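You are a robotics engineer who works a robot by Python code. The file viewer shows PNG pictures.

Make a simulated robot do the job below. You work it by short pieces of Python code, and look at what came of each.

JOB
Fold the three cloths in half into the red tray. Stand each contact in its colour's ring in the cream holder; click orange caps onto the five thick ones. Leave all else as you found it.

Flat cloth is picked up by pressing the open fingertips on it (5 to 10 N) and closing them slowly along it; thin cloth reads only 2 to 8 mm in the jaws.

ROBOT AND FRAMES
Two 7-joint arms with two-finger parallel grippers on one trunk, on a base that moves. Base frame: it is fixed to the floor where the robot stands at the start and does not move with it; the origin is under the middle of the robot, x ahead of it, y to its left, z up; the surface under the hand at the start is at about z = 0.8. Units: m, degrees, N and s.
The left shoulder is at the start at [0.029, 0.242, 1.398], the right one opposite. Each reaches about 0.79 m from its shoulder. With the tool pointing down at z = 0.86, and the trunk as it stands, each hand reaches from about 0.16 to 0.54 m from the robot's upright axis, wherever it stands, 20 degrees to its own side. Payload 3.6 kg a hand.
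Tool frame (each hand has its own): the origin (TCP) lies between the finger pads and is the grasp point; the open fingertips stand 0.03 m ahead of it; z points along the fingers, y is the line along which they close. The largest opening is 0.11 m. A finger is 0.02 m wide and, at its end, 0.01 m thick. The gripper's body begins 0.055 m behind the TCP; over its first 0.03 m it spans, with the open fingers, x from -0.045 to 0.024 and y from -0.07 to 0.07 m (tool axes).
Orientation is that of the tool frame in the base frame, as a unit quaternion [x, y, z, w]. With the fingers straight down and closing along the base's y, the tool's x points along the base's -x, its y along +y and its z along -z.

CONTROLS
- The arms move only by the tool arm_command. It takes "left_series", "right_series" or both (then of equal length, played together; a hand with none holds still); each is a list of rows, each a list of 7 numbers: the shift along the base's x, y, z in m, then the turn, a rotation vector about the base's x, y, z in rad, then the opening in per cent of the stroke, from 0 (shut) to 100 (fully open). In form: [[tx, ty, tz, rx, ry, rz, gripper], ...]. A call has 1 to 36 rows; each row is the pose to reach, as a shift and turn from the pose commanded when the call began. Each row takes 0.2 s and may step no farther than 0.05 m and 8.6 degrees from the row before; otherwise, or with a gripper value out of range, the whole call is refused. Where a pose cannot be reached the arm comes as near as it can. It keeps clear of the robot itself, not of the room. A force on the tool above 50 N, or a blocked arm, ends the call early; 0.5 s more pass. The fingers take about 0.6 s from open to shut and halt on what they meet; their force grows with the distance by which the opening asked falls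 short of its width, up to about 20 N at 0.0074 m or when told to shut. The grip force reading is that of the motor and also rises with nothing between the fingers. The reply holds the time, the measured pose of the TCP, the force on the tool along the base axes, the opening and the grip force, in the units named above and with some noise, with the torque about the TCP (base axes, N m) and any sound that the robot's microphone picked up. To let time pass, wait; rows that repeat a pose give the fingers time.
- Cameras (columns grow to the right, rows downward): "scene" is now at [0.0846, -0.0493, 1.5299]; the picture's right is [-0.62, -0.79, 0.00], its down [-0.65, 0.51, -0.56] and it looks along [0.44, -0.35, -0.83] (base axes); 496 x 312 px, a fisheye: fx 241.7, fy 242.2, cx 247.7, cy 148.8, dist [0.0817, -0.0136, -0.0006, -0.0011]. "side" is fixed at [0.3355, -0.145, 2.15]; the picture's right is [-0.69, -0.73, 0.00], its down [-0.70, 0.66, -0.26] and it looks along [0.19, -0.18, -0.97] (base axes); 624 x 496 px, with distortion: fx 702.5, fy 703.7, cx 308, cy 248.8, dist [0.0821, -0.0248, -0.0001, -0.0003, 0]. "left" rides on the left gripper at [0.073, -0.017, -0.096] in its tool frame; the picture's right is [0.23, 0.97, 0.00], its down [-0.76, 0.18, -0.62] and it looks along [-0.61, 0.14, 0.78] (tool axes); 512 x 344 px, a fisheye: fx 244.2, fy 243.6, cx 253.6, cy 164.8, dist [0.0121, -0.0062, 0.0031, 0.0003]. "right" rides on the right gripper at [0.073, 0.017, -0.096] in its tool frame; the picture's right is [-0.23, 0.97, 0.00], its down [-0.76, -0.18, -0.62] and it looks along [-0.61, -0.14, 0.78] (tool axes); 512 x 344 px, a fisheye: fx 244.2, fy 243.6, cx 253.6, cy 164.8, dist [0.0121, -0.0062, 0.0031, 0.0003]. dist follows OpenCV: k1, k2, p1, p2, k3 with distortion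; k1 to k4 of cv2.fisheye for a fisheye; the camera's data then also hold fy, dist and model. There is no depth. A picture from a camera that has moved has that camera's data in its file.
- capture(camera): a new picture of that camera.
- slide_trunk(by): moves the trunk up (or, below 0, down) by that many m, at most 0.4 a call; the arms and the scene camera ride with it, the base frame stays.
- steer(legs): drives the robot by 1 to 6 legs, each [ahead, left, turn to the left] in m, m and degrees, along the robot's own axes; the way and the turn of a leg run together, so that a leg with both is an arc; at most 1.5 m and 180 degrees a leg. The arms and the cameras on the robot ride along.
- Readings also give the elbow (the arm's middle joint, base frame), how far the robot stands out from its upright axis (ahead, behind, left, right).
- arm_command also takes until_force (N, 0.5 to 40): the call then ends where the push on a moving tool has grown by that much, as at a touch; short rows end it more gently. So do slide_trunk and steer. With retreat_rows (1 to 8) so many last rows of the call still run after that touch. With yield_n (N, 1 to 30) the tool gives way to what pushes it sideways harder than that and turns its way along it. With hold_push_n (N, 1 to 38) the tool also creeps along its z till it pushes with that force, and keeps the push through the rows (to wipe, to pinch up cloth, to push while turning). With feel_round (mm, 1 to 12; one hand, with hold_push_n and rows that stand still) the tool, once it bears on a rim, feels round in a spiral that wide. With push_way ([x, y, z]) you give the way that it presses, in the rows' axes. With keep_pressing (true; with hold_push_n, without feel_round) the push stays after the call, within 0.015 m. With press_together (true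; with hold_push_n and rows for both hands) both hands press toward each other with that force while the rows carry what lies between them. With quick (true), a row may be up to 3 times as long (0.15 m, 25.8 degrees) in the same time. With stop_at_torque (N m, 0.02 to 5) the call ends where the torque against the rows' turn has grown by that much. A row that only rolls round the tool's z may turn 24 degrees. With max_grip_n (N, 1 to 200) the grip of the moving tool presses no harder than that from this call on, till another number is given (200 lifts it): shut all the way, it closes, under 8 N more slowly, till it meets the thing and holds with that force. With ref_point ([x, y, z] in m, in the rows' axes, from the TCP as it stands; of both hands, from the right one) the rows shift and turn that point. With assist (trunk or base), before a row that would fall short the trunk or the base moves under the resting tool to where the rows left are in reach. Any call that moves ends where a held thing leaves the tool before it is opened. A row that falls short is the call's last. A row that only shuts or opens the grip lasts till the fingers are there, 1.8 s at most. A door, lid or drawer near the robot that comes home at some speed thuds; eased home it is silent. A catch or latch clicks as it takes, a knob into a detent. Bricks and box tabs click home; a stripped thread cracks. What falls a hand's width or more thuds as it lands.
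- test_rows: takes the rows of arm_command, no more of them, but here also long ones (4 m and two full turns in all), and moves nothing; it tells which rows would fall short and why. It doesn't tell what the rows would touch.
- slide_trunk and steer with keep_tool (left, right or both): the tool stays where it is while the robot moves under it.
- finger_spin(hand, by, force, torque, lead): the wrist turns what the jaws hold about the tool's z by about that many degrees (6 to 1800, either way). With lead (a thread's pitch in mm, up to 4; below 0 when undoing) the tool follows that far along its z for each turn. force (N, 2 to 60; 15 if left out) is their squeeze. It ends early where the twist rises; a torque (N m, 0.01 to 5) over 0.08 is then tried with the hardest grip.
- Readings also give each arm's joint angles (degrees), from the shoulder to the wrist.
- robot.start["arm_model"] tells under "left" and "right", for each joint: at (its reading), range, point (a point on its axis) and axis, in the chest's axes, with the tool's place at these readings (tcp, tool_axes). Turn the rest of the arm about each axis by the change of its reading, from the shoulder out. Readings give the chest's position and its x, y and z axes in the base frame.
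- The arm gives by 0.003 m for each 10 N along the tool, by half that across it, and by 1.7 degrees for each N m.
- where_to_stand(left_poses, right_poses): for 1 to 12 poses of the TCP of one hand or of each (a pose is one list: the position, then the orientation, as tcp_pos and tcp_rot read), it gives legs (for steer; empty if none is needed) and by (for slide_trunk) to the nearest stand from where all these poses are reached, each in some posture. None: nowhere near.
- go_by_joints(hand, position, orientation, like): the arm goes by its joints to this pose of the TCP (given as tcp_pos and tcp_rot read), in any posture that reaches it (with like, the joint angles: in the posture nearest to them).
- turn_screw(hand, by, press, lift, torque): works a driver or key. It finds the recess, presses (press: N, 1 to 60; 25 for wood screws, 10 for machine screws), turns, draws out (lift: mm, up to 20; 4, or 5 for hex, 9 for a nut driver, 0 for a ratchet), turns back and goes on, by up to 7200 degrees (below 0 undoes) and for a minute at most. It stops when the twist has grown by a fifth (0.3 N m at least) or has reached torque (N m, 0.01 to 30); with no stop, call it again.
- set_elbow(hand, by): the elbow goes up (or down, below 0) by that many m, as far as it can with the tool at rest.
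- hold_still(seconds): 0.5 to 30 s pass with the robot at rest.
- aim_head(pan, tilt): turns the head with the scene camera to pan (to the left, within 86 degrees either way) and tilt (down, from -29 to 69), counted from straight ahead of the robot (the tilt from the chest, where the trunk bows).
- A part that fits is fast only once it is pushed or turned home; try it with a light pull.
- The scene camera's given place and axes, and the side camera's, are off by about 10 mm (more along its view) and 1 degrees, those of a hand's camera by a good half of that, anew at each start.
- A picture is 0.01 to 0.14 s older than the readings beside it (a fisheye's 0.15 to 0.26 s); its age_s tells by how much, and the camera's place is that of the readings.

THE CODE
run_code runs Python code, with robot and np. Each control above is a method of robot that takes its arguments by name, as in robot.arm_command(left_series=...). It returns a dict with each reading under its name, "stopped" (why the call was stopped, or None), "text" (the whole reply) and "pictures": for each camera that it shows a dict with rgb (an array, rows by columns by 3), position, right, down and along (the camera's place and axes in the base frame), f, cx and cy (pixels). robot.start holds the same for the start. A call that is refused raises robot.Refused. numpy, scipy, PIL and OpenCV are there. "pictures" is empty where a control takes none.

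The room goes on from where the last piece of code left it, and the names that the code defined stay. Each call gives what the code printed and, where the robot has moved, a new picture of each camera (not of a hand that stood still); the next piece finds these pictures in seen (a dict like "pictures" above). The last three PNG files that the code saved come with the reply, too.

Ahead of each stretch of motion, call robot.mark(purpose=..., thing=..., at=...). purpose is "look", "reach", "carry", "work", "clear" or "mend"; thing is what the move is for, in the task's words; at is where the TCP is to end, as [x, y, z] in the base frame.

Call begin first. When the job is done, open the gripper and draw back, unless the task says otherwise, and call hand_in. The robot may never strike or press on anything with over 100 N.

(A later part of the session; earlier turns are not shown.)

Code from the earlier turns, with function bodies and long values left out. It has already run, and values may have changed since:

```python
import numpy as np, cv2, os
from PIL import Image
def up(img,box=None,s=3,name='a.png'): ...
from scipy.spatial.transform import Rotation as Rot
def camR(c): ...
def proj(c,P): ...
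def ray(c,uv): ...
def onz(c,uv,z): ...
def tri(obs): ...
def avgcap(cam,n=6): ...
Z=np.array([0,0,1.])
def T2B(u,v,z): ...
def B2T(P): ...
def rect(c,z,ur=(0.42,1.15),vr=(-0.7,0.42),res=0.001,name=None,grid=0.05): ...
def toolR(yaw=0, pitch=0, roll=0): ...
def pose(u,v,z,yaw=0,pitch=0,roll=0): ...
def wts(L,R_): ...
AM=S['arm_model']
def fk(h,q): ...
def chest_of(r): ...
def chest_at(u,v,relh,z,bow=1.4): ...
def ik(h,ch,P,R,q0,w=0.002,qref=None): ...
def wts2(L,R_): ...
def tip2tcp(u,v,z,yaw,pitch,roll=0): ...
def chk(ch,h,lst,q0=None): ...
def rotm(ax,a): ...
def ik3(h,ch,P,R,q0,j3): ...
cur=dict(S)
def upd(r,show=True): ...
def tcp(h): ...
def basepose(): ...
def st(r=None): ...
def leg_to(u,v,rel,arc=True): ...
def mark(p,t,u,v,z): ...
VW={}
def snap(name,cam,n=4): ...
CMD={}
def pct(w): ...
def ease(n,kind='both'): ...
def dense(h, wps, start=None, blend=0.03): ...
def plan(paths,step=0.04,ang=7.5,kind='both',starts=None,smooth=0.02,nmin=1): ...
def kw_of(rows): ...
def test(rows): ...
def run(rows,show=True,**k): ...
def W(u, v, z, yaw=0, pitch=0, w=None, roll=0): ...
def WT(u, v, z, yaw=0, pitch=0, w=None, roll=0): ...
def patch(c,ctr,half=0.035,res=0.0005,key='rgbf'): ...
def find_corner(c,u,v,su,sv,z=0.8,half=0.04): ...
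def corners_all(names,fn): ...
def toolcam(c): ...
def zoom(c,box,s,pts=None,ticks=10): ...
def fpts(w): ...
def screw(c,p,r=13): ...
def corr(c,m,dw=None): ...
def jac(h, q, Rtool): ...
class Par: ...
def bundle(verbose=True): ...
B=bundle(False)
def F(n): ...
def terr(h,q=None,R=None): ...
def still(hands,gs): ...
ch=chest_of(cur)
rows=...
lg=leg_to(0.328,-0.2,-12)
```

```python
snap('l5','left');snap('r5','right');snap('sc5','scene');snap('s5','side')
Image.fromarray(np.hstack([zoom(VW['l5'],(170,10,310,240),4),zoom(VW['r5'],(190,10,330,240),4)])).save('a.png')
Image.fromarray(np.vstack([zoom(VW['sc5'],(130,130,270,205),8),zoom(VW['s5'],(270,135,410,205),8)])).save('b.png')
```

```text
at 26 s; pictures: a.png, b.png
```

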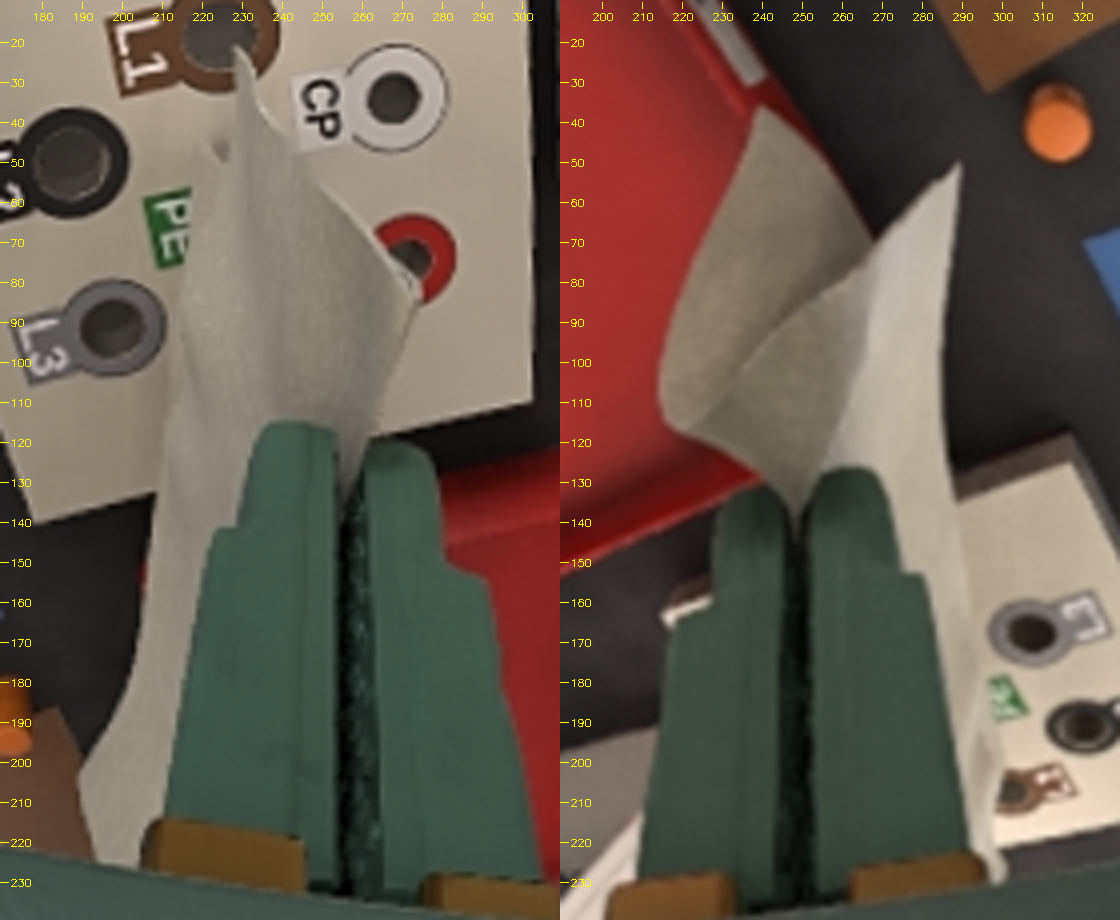

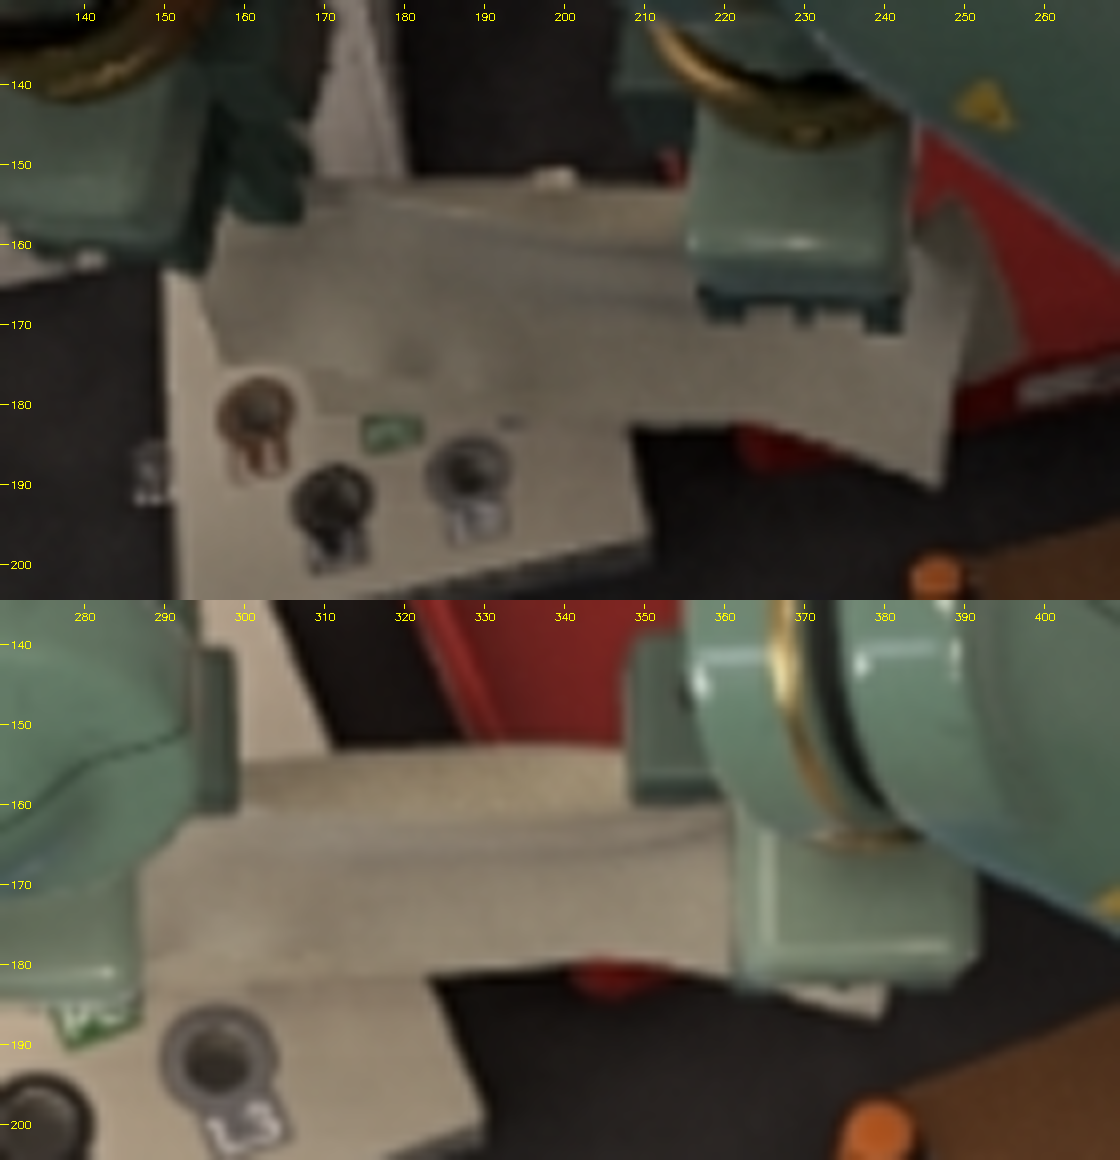

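```python
Pl,Rl=tcp('left');Pr,Rr=tcp('right');tl=Pl+0.03*Rl[:,2];tr=Pr+0.03*Rr[:,2]
ev=(tl-tr);ev[2]=0;ev/=np.linalg.norm(ev);eu=np.cross(ev,Z)
def loc(P): d=P-(tl+tr)/2;return np.array([d@eu,d@ev,d[2]])
for nm,o in [('R near',[(F('r5'),(289,50)),(F('sc5'),(247,190.5)),(F('s5'),(379.5,187)),(F('l5'),(189,203))]),('R far',[(F('r5'),(240,35.5)),(F('sc5'),(258,175))]),('R fold',[(F('r5'),(217,116)),(F('sc5'),(248,154))]),('L near',[(F('l5'),(219,44)),(F('r5'),(300,229))])]:
    P,e=tri(o);print(nm,loc(P),e)
```

```text
R near [-0.0175 -0.1155 -0.1164] [array([ 0.3, -0.3]), array([-0.1,  0.1]), array([ 0. , -0.6]), array([-0.4, -0.1])]
R far [ 0.0189 -0.1409 -0.0935] [array([ 0.3, -1. ]), array([-0.3, -0.2])]
R fold [ 0.0066 -0.115   0.0123] [array([ 1.2, -1. ]), array([-0.1, -0.4])]
L near [-0.0087  0.1122 -0.0827] [array([3.4, 0.6]), array([ 2. , -0.2])]
at 26 s; pictures: none, as the robot has not moved
```

```python
def fkJ(h,q):
    m=AM[h];R=np.eye(3);t=np.zeros(3);pts=[];axs=[]
    for i in range(7):
        p=np.array(m['point'][i]);pts.append(R@p+t);axs.append(R@np.array(m['axis'][i]))
        Ri=rotm(m['axis'][i],q[i]-m['at'][i]);t=t+R@(p-Ri@p);R=R@Ri
    P=R@np.array(m['tcp'])+t;pts=np.array(pts);axs=np.array(axs)
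    return P,R@np.array(m['tool_axes']).T,pts,np.r_[np.cross(axs,P-pts).T,axs.T]
def sim(h,rows,q0=None,ch=None,start=None,every=2,verbose=True):
    q=np.array(cur[h+'_joint angles'] if q0 is None else q0,float);cp,cR=chest_of(cur) if ch is None else ch
    P0,R0=tcp(h) if start is None else start;rg=np.array(AM[h]['range']);out=[];prev=np.zeros(6)
    for i,r in enumerate(rows):
        for f in (0.25,0.5,0.75,1):
            x=prev+(r[:6]-prev)*f;Pl=cR.T@(P0+x[:3]-cp);Rl=cR.T@Rot.from_rotvec(x[3:6]).as_matrix()@R0
            for _ in range(4):
                P,R,pts,J=fkJ(h,q);e=np.r_[Pl-P,Rot.from_matrix(Rl@R.T).as_rotvec()];w=np.ones(7)
                for _2 in range(3):
                    dq=np.degrees(w*(J.T@np.linalg.solve((J*w)@J.T+1e-6*np.eye(6),e)))
                    bad=((q+dq>rg[:,1]-4)&(dq>0))|((q+dq<rg[:,0]+4)&(dq<0))
                    if not bad.any(): break
                    w[bad]=1e-3
                q=np.clip(q+np.clip(dq,-10,10),rg[:,0],rg[:,1])
        prev=r[:6];P,R,pts,J=fkJ(h,q);el=B2T(cp+cR@pts[3]);out.append(el)
        if verbose and (i%every==0 or i==len(rows)-1): print('  ',h,i,B2T(cp+cR@P).round(3),q.round(0),'elbow',el.round(3),'err',round(np.linalg.norm(Pl-P),4))
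    return q,np.array(out)
# check against the first arm move
for h,n1,n2 in(('right','r1','r2'),('left','l1','l2')):
    rr=plan({h:[(VW[n2]['tcp'][0],VW[n2]['tcp'][1],None)]},starts={h:VW[n1]['tcp']})
    q,_=sim(h,rr[h],VW[n1]['q'],chest_at(0.187,0.019,7.4,1.398,1.4),VW[n1]['tcp'],verbose=False);print(q.round(0),VW[n2]['q'])
def both(lst,vl,vr,w=None,dl=(0,0,0),dr=(0,0,0)):
    return {'left':[WT(a[0]+dl[0],vl+a[3]+dl[1],a[1]+dl[2],-90,a[2],a[4] if len(a)>4 else w) for a in lst],'right':[WT(a[0]+dr[0],vr+a[3]+dr[1],a[1]+dr[2],90,a[2],a[4] if len(a)>4 else w) for a in lst]}
rows=plan(both([(0.90,0.965,35,0.04),(1.015,0.96,57,0)],-0.321,-0.491,dr=(0.002,0,0.002)),step=0.03,ang=6)
test(rows);sim('right',rows['right']);sim('left',rows['left']);
```

```text
[ 38.  -3. -45.  77. 154. 133.  95.] [34.8, -6.7, -38.8, 77.0, 144.8, 136.3, 87.8]
[  41.   26.  -50.   90.   88. -123.  -10.] [41.7, 25.8, -50.7, 89.7, 88.5, -122.2, -10.7]
test 13 rows: every row is in reach
   right 0 [ 0.777 -0.294  0.988] [ 45.  -1. -48.  97. 135. 151.  86.] elbow [ 0.542 -0.459  1.041] err 0.0
   right 2 [ 0.801 -0.329  0.989] [ 42.   1. -42.  97. 138. 141.  82.] elbow [ 0.532 -0.468  1.032] err 0.0
   right 4 [ 0.833 -0.375  0.99 ] [ 40.   3. -34.  97. 145. 127.  78.] elbow [ 0.522 -0.48   1.026] err 0.0
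   right 6 [ 0.868 -0.427  0.991] [ 39.   5. -25.  93. 154. 111.  72.] elbow [ 0.517 -0.492  1.024] err 0.0
   right 8 [ 0.914 -0.462  0.988] [ 39.   1. -14.  85. 160.  91.  67.] elbow [ 0.521 -0.476  1.024] err 0.0
   right 10 [ 0.96  -0.479  0.982] [ 41. -11.   4.  73. 160.  70.  57.] elbow [ 0.537 -0.424  1.036] err 0.0
   right 12 [ 0.992 -0.491  0.978] [ 47. -20.  24.  63. 162.  55.  44.] elbow [ 0.561 -0.392  1.065] err 0.0
   left 0 [ 0.828 -0.131  0.987] [  61.   38.  -66.  110.   87. -111.    3.] elbow [0.68  0.156 1.129] err 0.0
   left 2 [ 0.84  -0.165  0.987] [  62.   32.  -67.  106.   82. -112.    9.] elbow [0.69  0.124 1.123] err 0.0
   left 4 [ 0.857 -0.209  0.988] [  63.   24.  -69.  100.   74. -113.   15.] elbow [0.699 0.079 1.118] err 0.0
   left 6 [ 0.874 -0.258  0.989] [  64.   14.  -71.   90.   65. -112.   21.] elbow [0.702 0.025 1.118] err 0.0
   left 8 [ 0.912 -0.292  0.986] [  67.    7.  -75.   77.   52. -102.   20.] elbow [ 0.702 -0.015  1.126] err 0.0
   left 10 [ 0.958 -0.309  0.98 ] [ 69.   1. -81.  63.  39. -88.  18.] elbow [ 0.7   -0.044  1.136] err 0.0
   left 12 [ 0.99  -0.321  0.976] [ 71.  -4. -85.  49.  30. -76.  17.] elbow [ 0.693 -0.074  1.143] err 0.0
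at 26 s; pictures: scene, side
```

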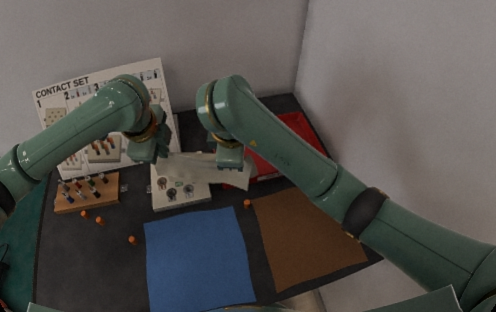

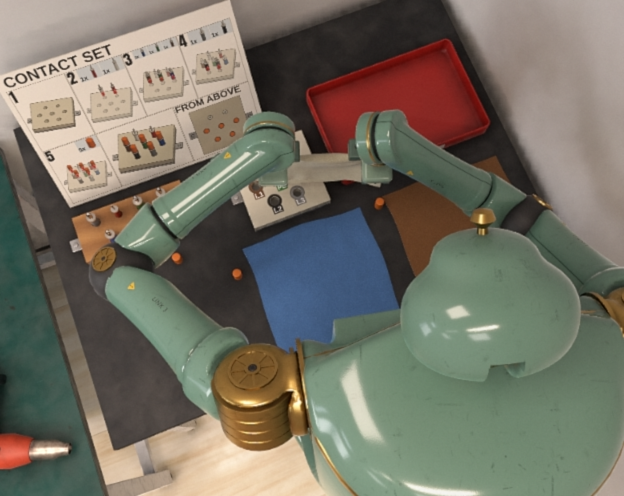

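```python
VL,VR=-0.321,-0.491
pre=[(0.90,0.965,35,0.04),(0.98,0.96,48,0),(1.015,0.945,50,0),(1.018,0.92,50,0)]
lay=[(0.96,0.897,46,0),(0.915,0.862,41,0),(0.865,0.818,35,0)]
rows=plan(both(pre+lay,VL,VR,dr=(0.002,0,0.002)),step=0.03,ang=6)
if test(rows):
    sim('right',rows['right'],every=3)
    rows=plan(both(pre,VL,VR,dr=(0.002,0,0.002)),step=0.025,ang=5)
    run(rows)
```

```text
test 21 rows: every row is in reach
   right 0 [ 0.776 -0.293  0.988] [ 45.  -1. -48.  97. 135. 151.  86.] elbow [ 0.542 -0.459  1.041] err 0.0
   right 3 [ 0.81  -0.342  0.989] [ 42.   2. -39.  97. 140. 137.  81.] elbow [ 0.528 -0.472  1.03 ] err 0.0
   right 6 [ 0.856 -0.41   0.991] [ 39.   4. -28.  94. 151. 116.  74.] elbow [ 0.518 -0.488  1.024] err 0.0
   right 9 [ 0.924 -0.472  0.987] [ 40.  -1. -11.  82. 160.  89.  64.] elbow [ 0.526 -0.469  1.028] err 0.0
   right 12 [ 0.993 -0.491  0.95 ] [ 49. -15.  17.  55. 160.  57.  52.] elbow [ 0.568 -0.418  1.068] err 0.0
   right 15 [ 0.925 -0.491  0.908] [ 36. -15.  14.  72. 157.  69.  48.] elbow [ 0.518 -0.401  1.022] err 0.0
   right 18 [ 0.873 -0.491  0.865] [ 28. -15.  13.  79. 155.  75.  45.] elbow [ 0.484 -0.395  1.   ] err 0.0
   right 20 [ 0.85  -0.491  0.845] [ 25. -15.  13.  81. 154.  76.  45.] elbow [ 0.469 -0.393  0.992] err 0.0
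  * left joints allow a turn about the tool's z of : [190.0, -190.0]
  * right joints allow a turn about the tool's z of : [130.0, -230.0]
t 30.4 base [  0.326  -0.196 -12.1  ] chest [ 0.357 -0.199  1.268] bow 4.9 out [0.75, 0.32, 0.3, 0.3]
  left tcp [ 0.9949 -0.3217  0.9397] z [ 0.766  0.002 -0.642] x [-0.002  1.    -0.   ] w 0.0022 gf 20.7 F [-0.4 -0.1 -0.7] 
      elbow [ 0.681 -0.1    1.142] q [69.8, -9.2, -83.2, 35.8, 34.1, -67.0, 8.3]
  right tcp [ 0.9967 -0.4904  0.9413] z [ 0.766 -0.001 -0.643] x [-0.003 -1.    -0.002] w 0.0022 gf 19.4 F [0.1 0.5 0. ] 
      elbow [ 0.567 -0.432  1.067] q [48.9, -11.4, 10.5, 52.2, 163.7, 54.4, 57.8]
at 30 s; pictures: scene, right, left, side
```

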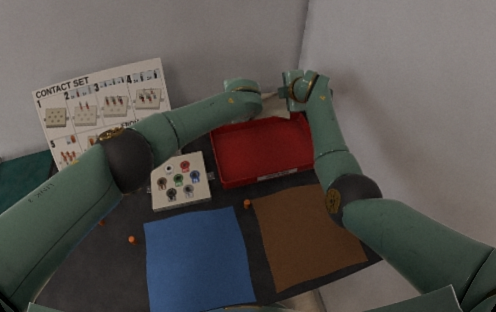

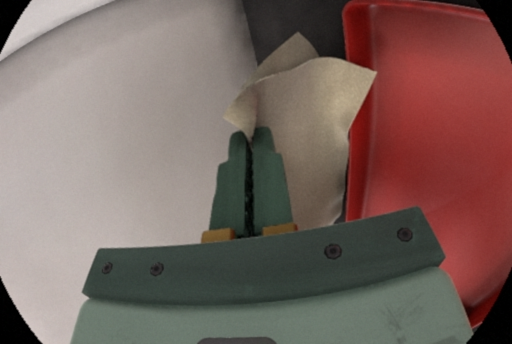

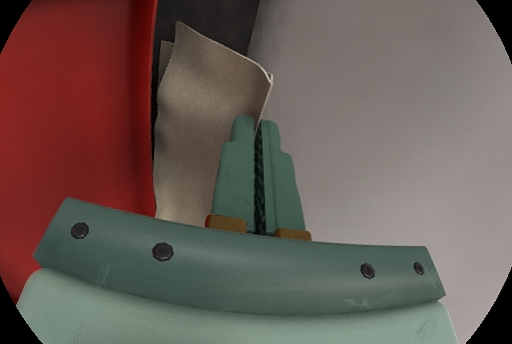

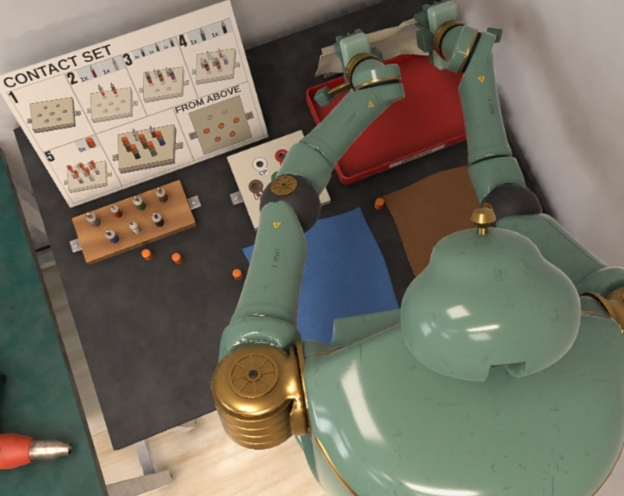

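```python
snap('l6','left',2);snap('r6','right',2);snap('sc6','scene');snap('s6','side',2)
Image.fromarray(zoom(VW['r6'],(210,0,420,240),4)).save('a.png')
Image.fromarray(zoom(VW['sc6'],(200,65,330,150),8)).save('b.png')
Image.fromarray(zoom(VW['s6'],(300,0,510,120),5)).save('c.png')
for z in(0.84,0.83,0.82,0.81): print(z,B2T(onz(F('r6'),[(378,71),(348,130),(298,32)],z)).round(3).tolist())
```

```text
0.84 [[0.976, -0.516, 0.84], [1.001, -0.462, 0.84], [1.041, -0.54, 0.84]]
0.83 [[0.98, -0.513, 0.83], [1.007, -0.454, 0.83], [1.05, -0.538, 0.83]]
0.82 [[0.984, -0.509, 0.82], [1.013, -0.447, 0.82], [1.058, -0.536, 0.82]]
0.81 [[0.989, -0.506, 0.81], [1.018, -0.44, 0.81], [1.067, -0.534, 0.81]]
at 31 s; pictures: a.png, b.png, c.png
```

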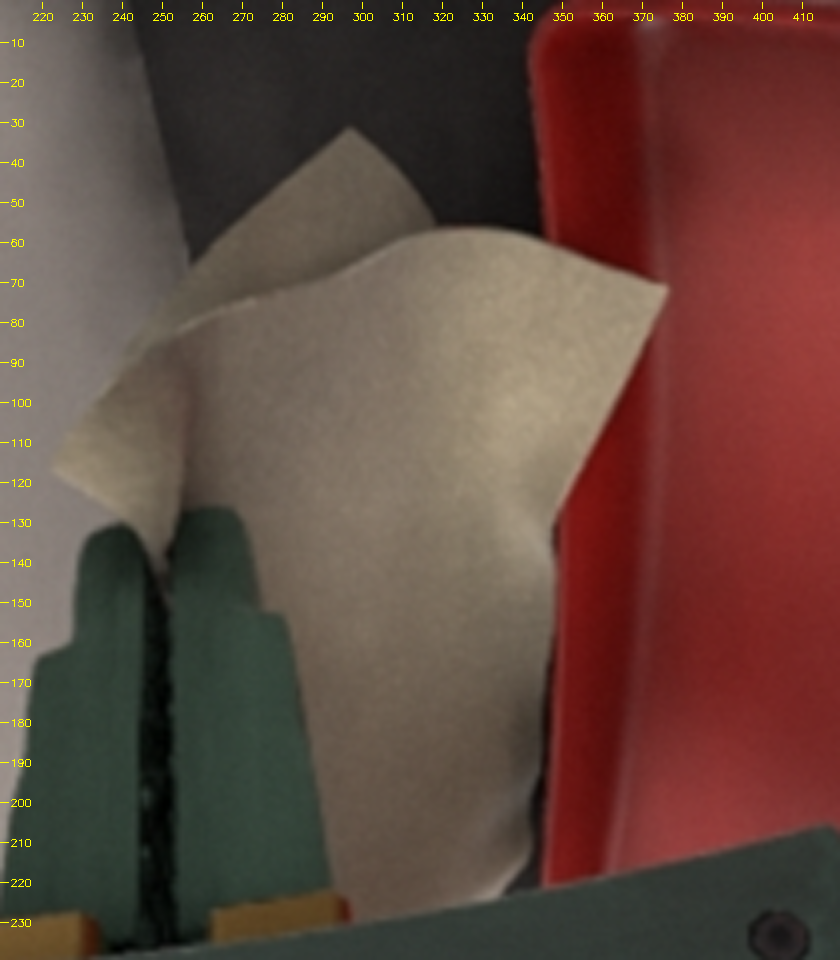

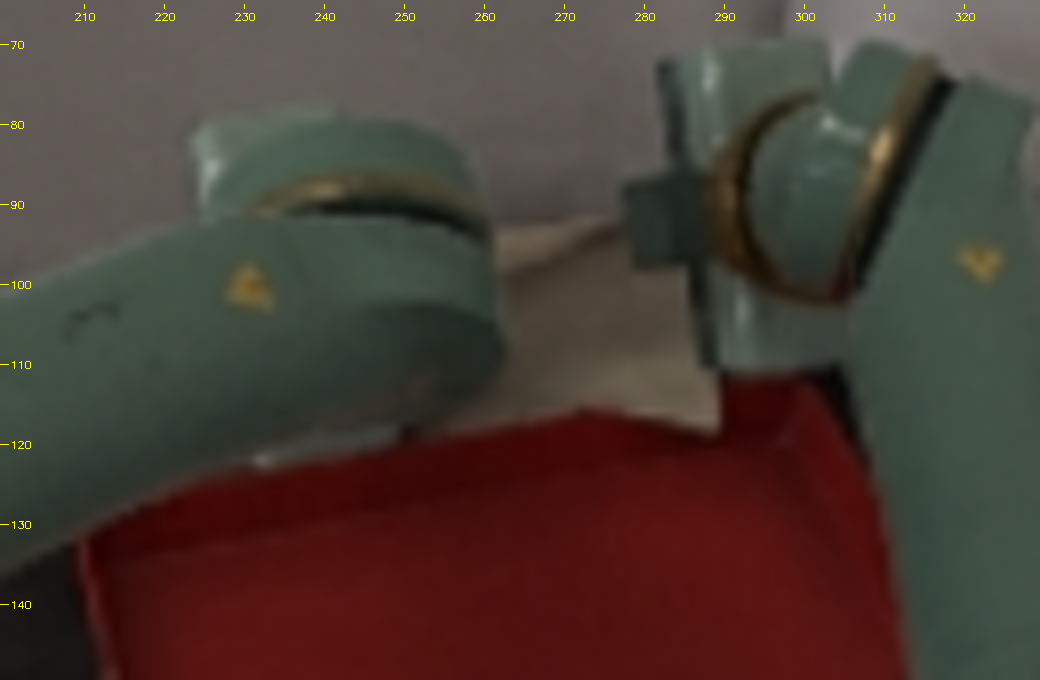

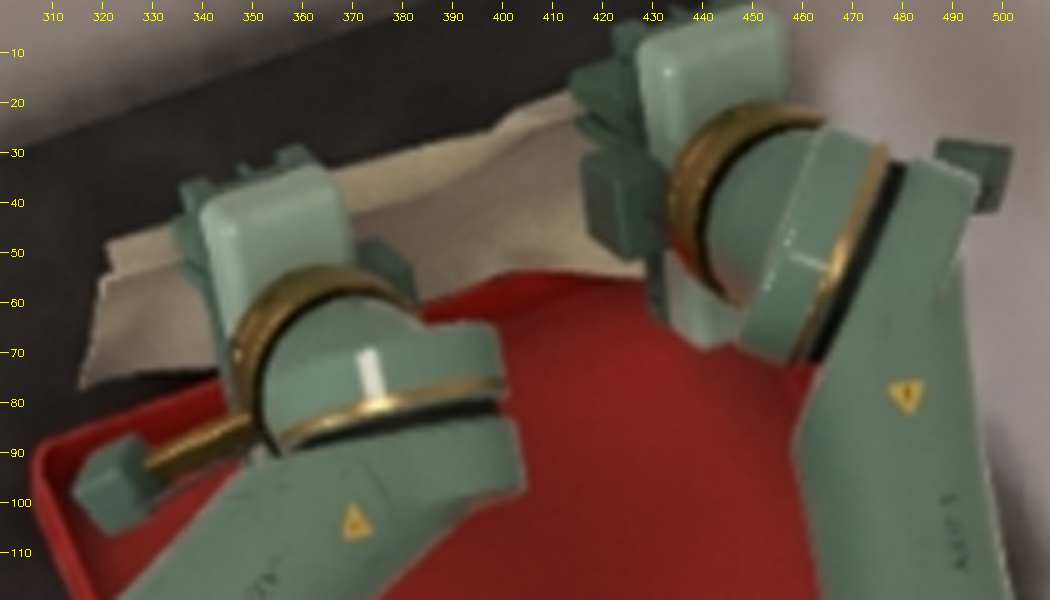

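```python
rows=plan(both([(0.965,0.915,47,0),(0.92,0.88,42,0)],VL,VR,dr=(0.002,0,0.002)),step=0.013,ang=4)
run(rows)
```

```text
* left joints allow a turn about the tool's z of : [210.0, -180.0]
  * right joints allow a turn about the tool's z of : [10.0, -230.0]
t 33.5 base [  0.326  -0.196 -12.1  ] chest [ 0.357 -0.199  1.268] bow 4.9 out [0.65, 0.32, 0.3, 0.3]
  left tcp [ 0.8997 -0.321   0.9031] z [ 0.671 -0.004 -0.741] x [ 0.004  1.    -0.002] w 0.0022 gf 20.1 F [ 0.   0.2 -0.3] 
      elbow [ 0.677 -0.053  1.099] q [61.6, -0.7, -81.6, 63.0, 39.9, -88.4, 20.2]
  right tcp [ 0.9015 -0.4913  0.9048] z [ 0.668  0.002 -0.744] x [ 0.002 -1.    -0.001] w 0.0022 gf 19.4 F [0.1 0.  0.1] 
      elbow [ 0.498 -0.418  1.005] q [31.4, -11.1, 6.8, 78.6, 157.8, 75.3, 51.1]
at 34 s; pictures: scene, right, left, side
```

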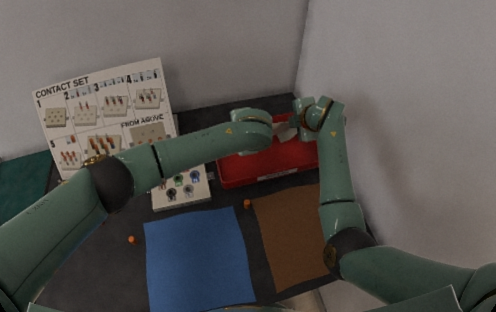

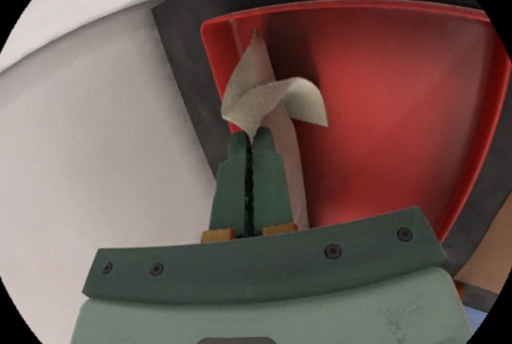

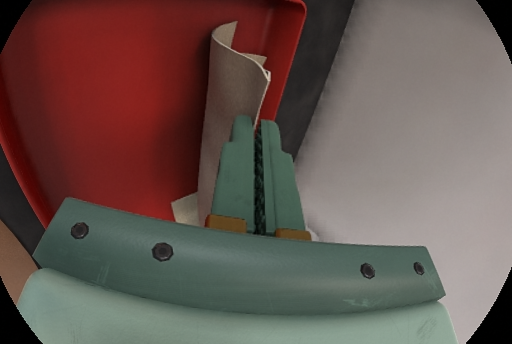

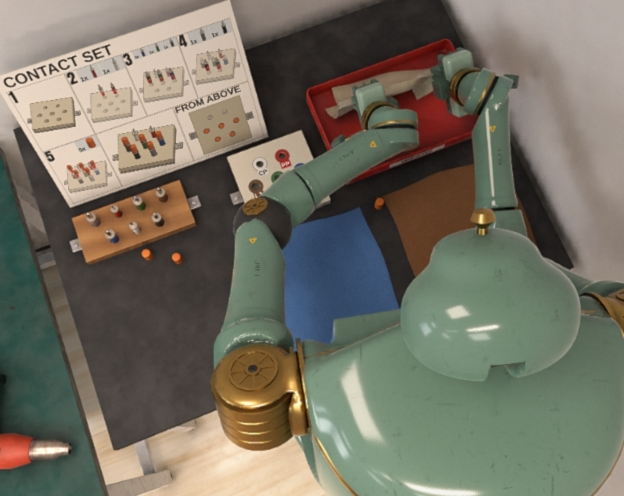

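```python
snap('l7','left',2);snap('r7','right',2);snap('sc7','scene');snap('s7','side',2)
Image.fromarray(np.hstack([zoom(VW['l7'],(160,10,300,240),4),zoom(VW['r7'],(200,10,340,240),4)])).save('a.png')
Image.fromarray(zoom(VW['sc7'],(200,85,330,170),8)).save('b.png')
Image.fromarray(zoom(VW['s7'],(300,30,510,150),5)).save('c.png')
P,e=tri([(F('r7'),(328,126)),(F('l7'),(172,203))]);print(B2T(P),e)
```

```text
[ 0.9096 -0.4609  0.8048] [array([-0.4,  0. ]), array([-0.3,  0. ])]
at 34 s; pictures: a.png, b.png, c.png
```

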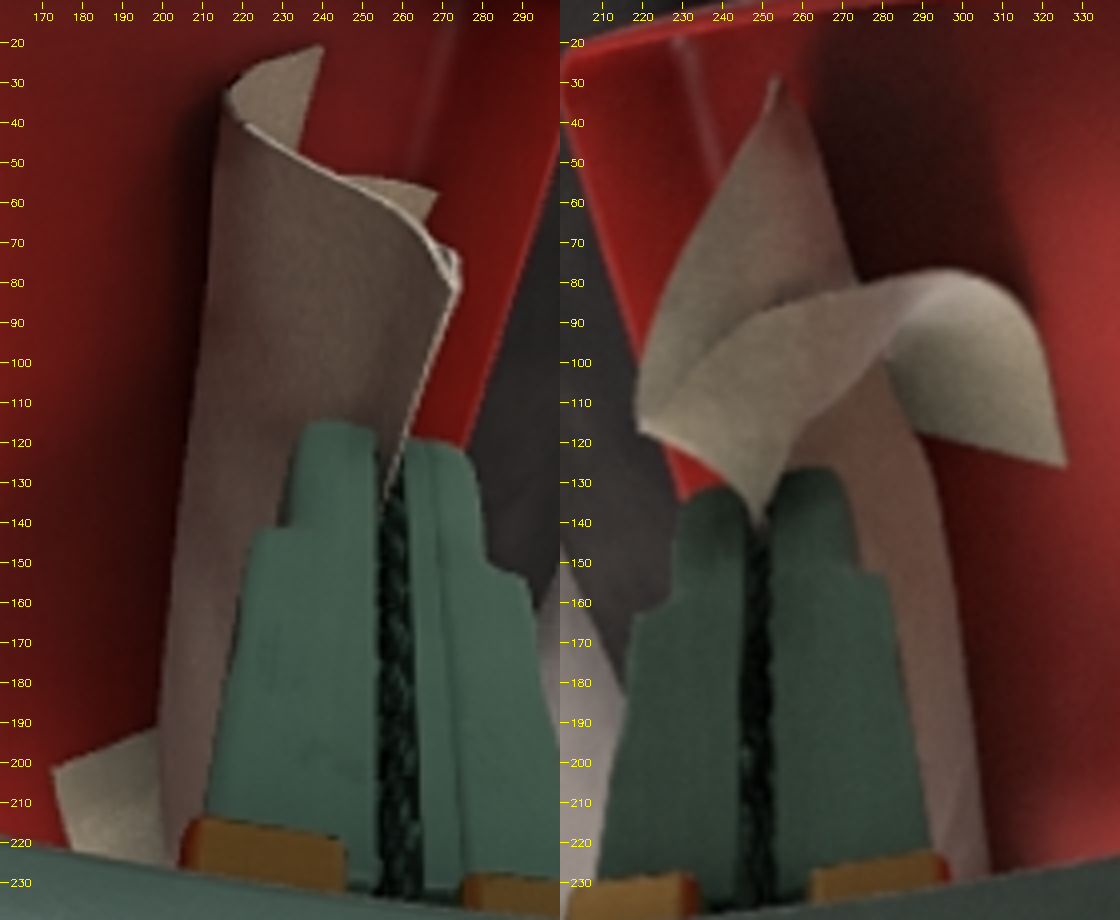

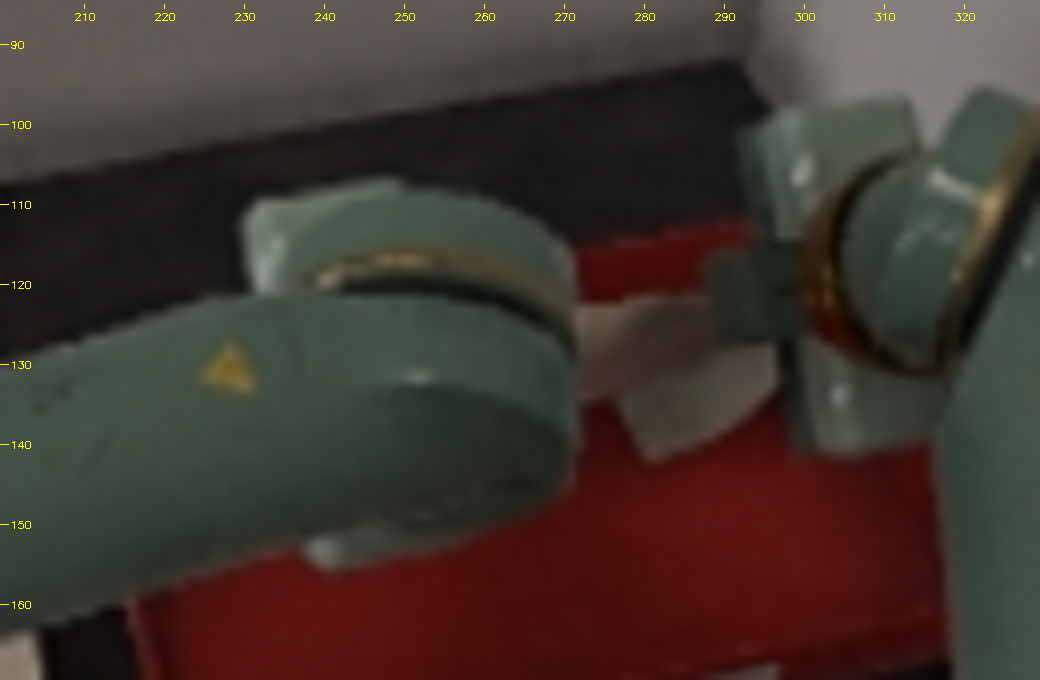

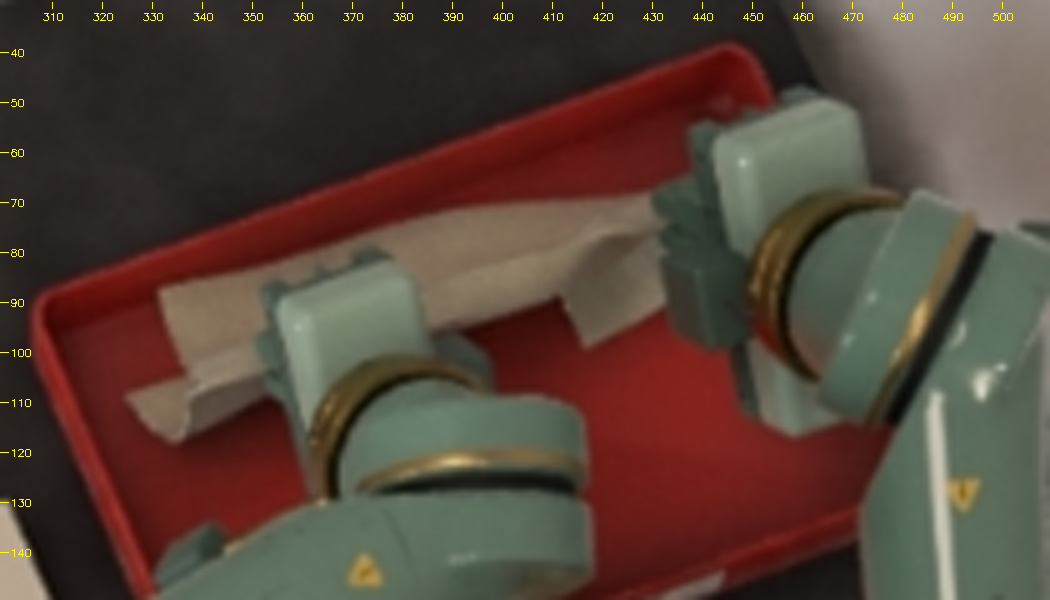

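```python
print('table back edge',B2T(onz(F('s6'),[(300,29),(383,0)],0.8)))
print('left corners top,bottom',B2T(onz(F('s7'),[(331.5,87.5),(324.5,109)],0.805)))
def pair(ul,ur,z,p,w=None,dv=0):
    yw=np.degrees(np.arctan2(ur-ul,VL-VR));sh=(VL-VR)*(1-np.cos(np.radians(yw)))
    out=[]
    for u,v,zz,y in((ul,VL+dv,z,-90),(ur+0.002,VR+dv+sh,z+0.002,90)):
        R=Rot.from_euler('z',yw,degrees=True).as_matrix()@toolR(y,p);out.append((T2B(u,v,zz)-0.03*R[:,2],R,None if w is None else pct(w)))
    return out
def pairs(lst):
    a=[pair(*x) for x in lst];return {'left':[x[0] for x in a],'right':[x[1] for x in a]}
up_=[(0.945,0.945,0.95,44),(0.98,0.985,0.968,46),(1.02,1.035,0.966,48)]
rows=plan(pairs(up_+[(1.02,1.035,0.928,48),(0.96,0.965,0.90,45),(0.89,0.89,0.865,40),(0.86,0.86,0.818,35)]),step=0.025,ang=5)
if test(rows):
    mark('mend','cream cloth',0.997,-0.321,0.985)
    run(plan(pairs(up_),step=0.02,ang=5))
```

```text
table back edge [[ 1.1502 -0.2923  0.8   ]
 [ 1.1502 -0.4836  0.8   ]]
left corners top,bottom [[ 0.9973 -0.3044  0.805 ]
 [ 0.9574 -0.2732  0.805 ]]
test 19 rows: every row is in reach
  * left joints allow a turn about the tool's z of : [190.0, -180.0]
  * right joints allow a turn about the tool's z of : [140.0, -220.0]
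t 36.1 base [  0.326  -0.196 -12.1  ] chest [ 0.357 -0.199  1.268] bow 4.9 out [0.76, 0.32, 0.3, 0.3]
  left tcp [ 0.9978 -0.323   0.9852] z [ 0.74   0.07  -0.669] x [-0.087  0.996  0.007] w 0.0022 gf 20.2 F [0.1 0.4 0. ] 
      elbow [ 0.685 -0.107  1.162] q [73.3, -10.5, -77.2, 36.8, 39.0, -77.6, 8.8]
  right tcp [ 1.0148 -0.4923  0.9874] z [ 0.737  0.064 -0.672] x [ 0.091 -0.996  0.005] w 0.0022 gf 19.0 F [0.3 0.6 0. ] 
      elbow [ 0.591 -0.445  1.1  ] q [56.8, -10.1, 11.1, 48.0, 164.6, 62.7, 50.0]
at 36 s; pictures: scene, right, left, side
```

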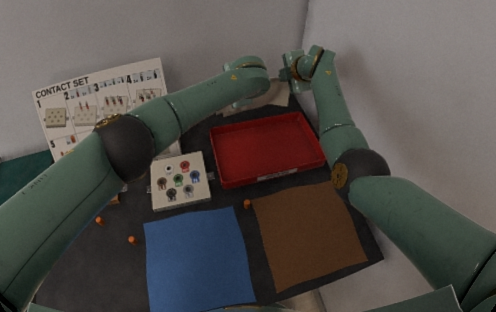

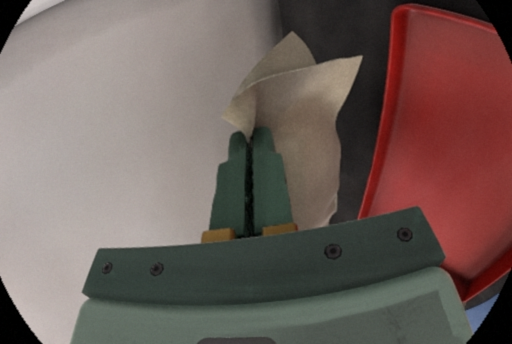

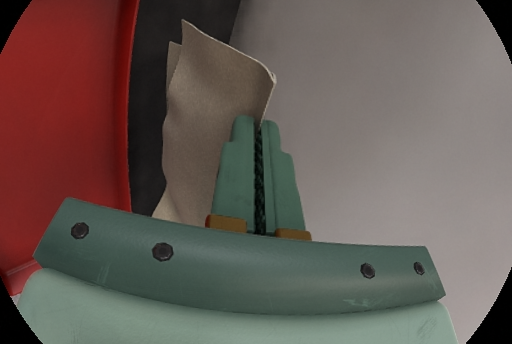

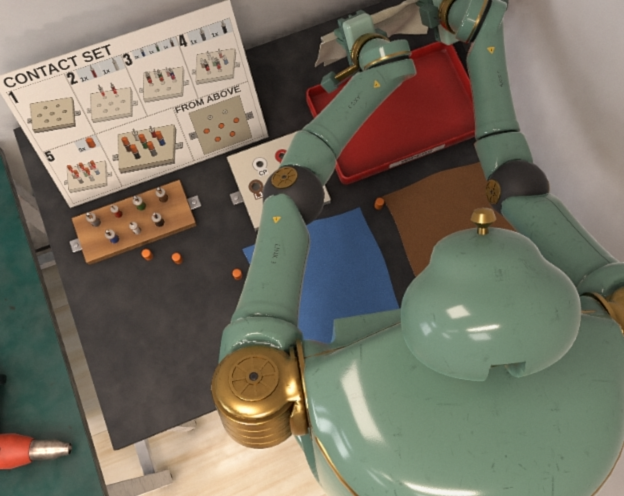

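```python
snap('l8','left',1);snap('r8','right',1)
P,e=tri([(F('r8'),(363,56)),(F('l8'),(152,216))]);print(B2T(P),e, B2T(onz(F('r8'),[(363,56)],0.853)))
if B2T(onz(F('r8'),[(363,56)],0.853))[0,0]>1.005:
    mark('carry','cream cloth',0.845,-0.321,0.843)
    run(plan(pairs([(1.02,1.035,0.926,48),(0.96,0.965,0.903,45),(0.895,0.895,0.862,40)]),step=0.015,ang=4,smooth=0.012))
```

```text
[ 1.0229 -0.5161  0.8504] [array([-3.5, -0. ]), array([-2.2,  0.3])] [[ 1.0186 -0.5177  0.853 ]]
  * left joints allow a turn about the tool's z of : [210.0, -160.0]
  * right joints allow a turn about the tool's z of : [0.0, -230.0]
t 41.1 base [  0.326  -0.196 -12.1  ] chest [ 0.357 -0.199  1.269] bow 4.8 out [0.63, 0.32, 0.3, 0.3]
  left tcp [ 0.8759 -0.3211  0.886 ] z [ 0.637 -0.001 -0.771] x [ 0.001  1.    -0.001] w 0.0022 gf 20.3 F [-0.2  0.3 -0.5] 
      elbow [ 0.668 -0.051  1.087] q [58.6, -0.6, -81.0, 65.1, 40.5, -90.8, 21.7]
  right tcp [ 0.8772 -0.4913  0.8876] z [ 0.648  0.002 -0.761] x [-0.004 -1.    -0.006] w 0.0022 gf 19.7 F [0.3 0.3 0. ] 
      elbow [ 0.478 -0.411  0.995] q [27.1, -11.5, 7.3, 82.2, 157.5, 76.3, 49.8]
at 41 s; pictures: scene, right, left, side
```

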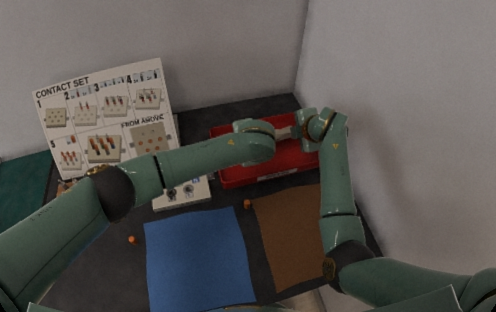

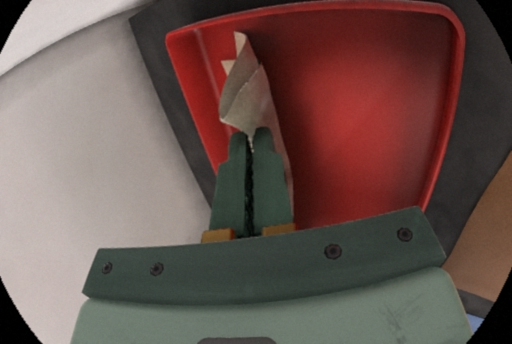

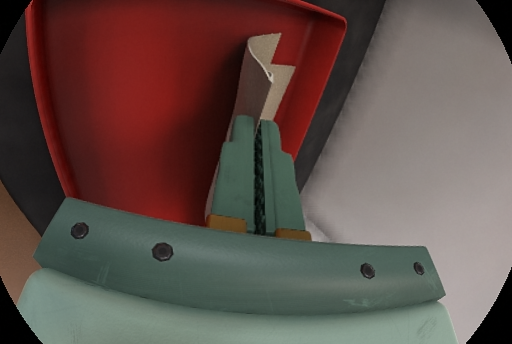

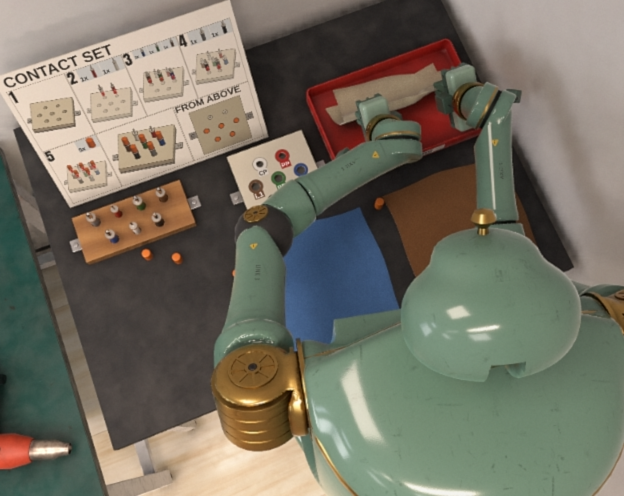

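```python
run(plan(pairs([(0.862,0.862,0.819,35)]),step=0.012,ang=4))
mark('clear','cream cloth',0.80,-0.321,0.93)
o=still(('left','right'),[pct(0.02)]*2)
CMD['left']=CMD['right']=pct(0.02)
rows=plan(pairs([(0.85,0.85,0.838,35,0.022),(0.82,0.82,0.905,30,0.035)]),step=0.018,ang=4)
rows={h:np.r_[o[h],rows[h]] for h in rows}
if test(rows): run(rows)
```

```text
* left joints allow a turn about the tool's z of : [210.0, -150.0]
  * right joints allow a turn about the tool's z of : [0.0, -230.0]
t 42.9 base [  0.326  -0.196 -12.1  ] chest [ 0.357 -0.199  1.268] bow 4.9 out [0.6, 0.32, 0.3, 0.3]
  left tcp [ 0.8444 -0.321   0.843 ] z [ 0.576 -0.002 -0.818] x [-0.002  1.    -0.003] w 0.0022 gf 19.4 F [-0.1  0.4  0. ] 
      elbow [ 0.656 -0.051  1.072] q [55.4, -1.3, -83.4, 63.6, 41.3, -88.4, 23.0]
  right tcp [ 0.8465 -0.4907  0.8451] z [ 0.573  0.001 -0.82 ] x [ 0.004 -1.     0.002] w 0.0022 gf 19.8 F [0.3 0.6 0. ] 
      elbow [ 0.46  -0.409  0.985] q [23.4, -11.2, 7.5, 81.7, 156.0, 77.6, 48.7]
test 9 rows: every row is in reach
  * left joints allow a turn about the tool's z of : [220.0, -130.0]
  * right joints allow a turn about the tool's z of : [10.0, -240.0]
t 45.4 base [  0.326  -0.196 -12.1  ] chest [ 0.357 -0.199  1.268] bow 4.8 out [0.57, 0.32, 0.3, 0.31]
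  left tcp [ 0.8055 -0.3206  0.9311] z [ 0.504  0.005 -0.864] x [-0.004  1.     0.003] w 0.0354 gf 0.0 F [-0.   0.1 -0.1] 
      elbow [ 0.663 -0.036  1.075] q [55.5, 1.5, -73.3, 83.8, 57.4, -116.3, 31.0]
  right tcp [ 0.8076 -0.4909  0.9326] z [ 0.5    0.002 -0.866] x [-0.001 -1.    -0.003] w 0.0336 gf 0.1 F [0.4 0.5 0. ] 
      elbow [ 0.453 -0.435  0.981] q [22.8, -5.4, -0.5, 101.7, 145.1, 109.8, 43.7]
at 45 s; pictures: scene, right, left, side
```

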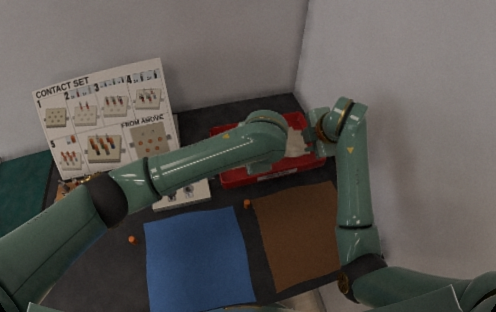

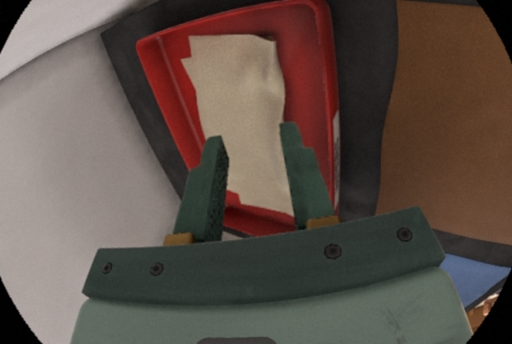

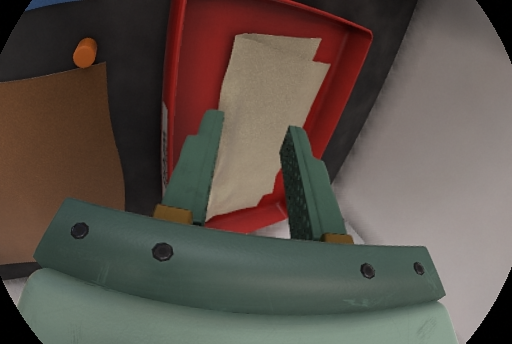

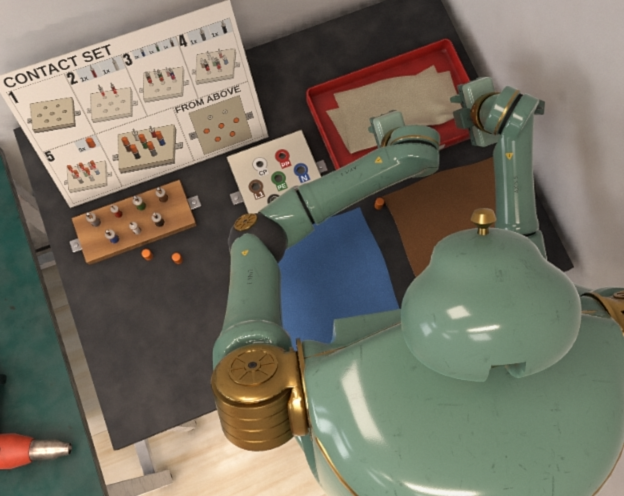

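```python
snap('l9','left');snap('r9','right');snap('s9','side')
kw=dict(ur=(0.77,1.03),vr=(-0.6,-0.22),res=0.0006)
a=rect(F('s9'),0.806,**kw);b=rect(F('l9'),0.806,**kw);c=rect(F('r9'),0.806,**kw)
Image.fromarray(np.vstack([np.hstack([a,a*0]),np.hstack([b,c])])).save('a.png')
print(B2T(onz(F('l9'),[(321,39),(331,65),(236,35)],0.806)));print(B2T(onz(F('r9'),[(188,36),(181,59),(275,40)],0.806)))
```

```text
[[ 0.9541 -0.2757  0.806 ]
 [ 0.9864 -0.3042  0.806 ]
 [ 0.8507 -0.2878  0.806 ]]
[[ 0.9452 -0.5473  0.806 ]
 [ 0.968  -0.522   0.806 ]
 [ 0.8438 -0.529   0.806 ]]
at 45 s; pictures: a.png
```

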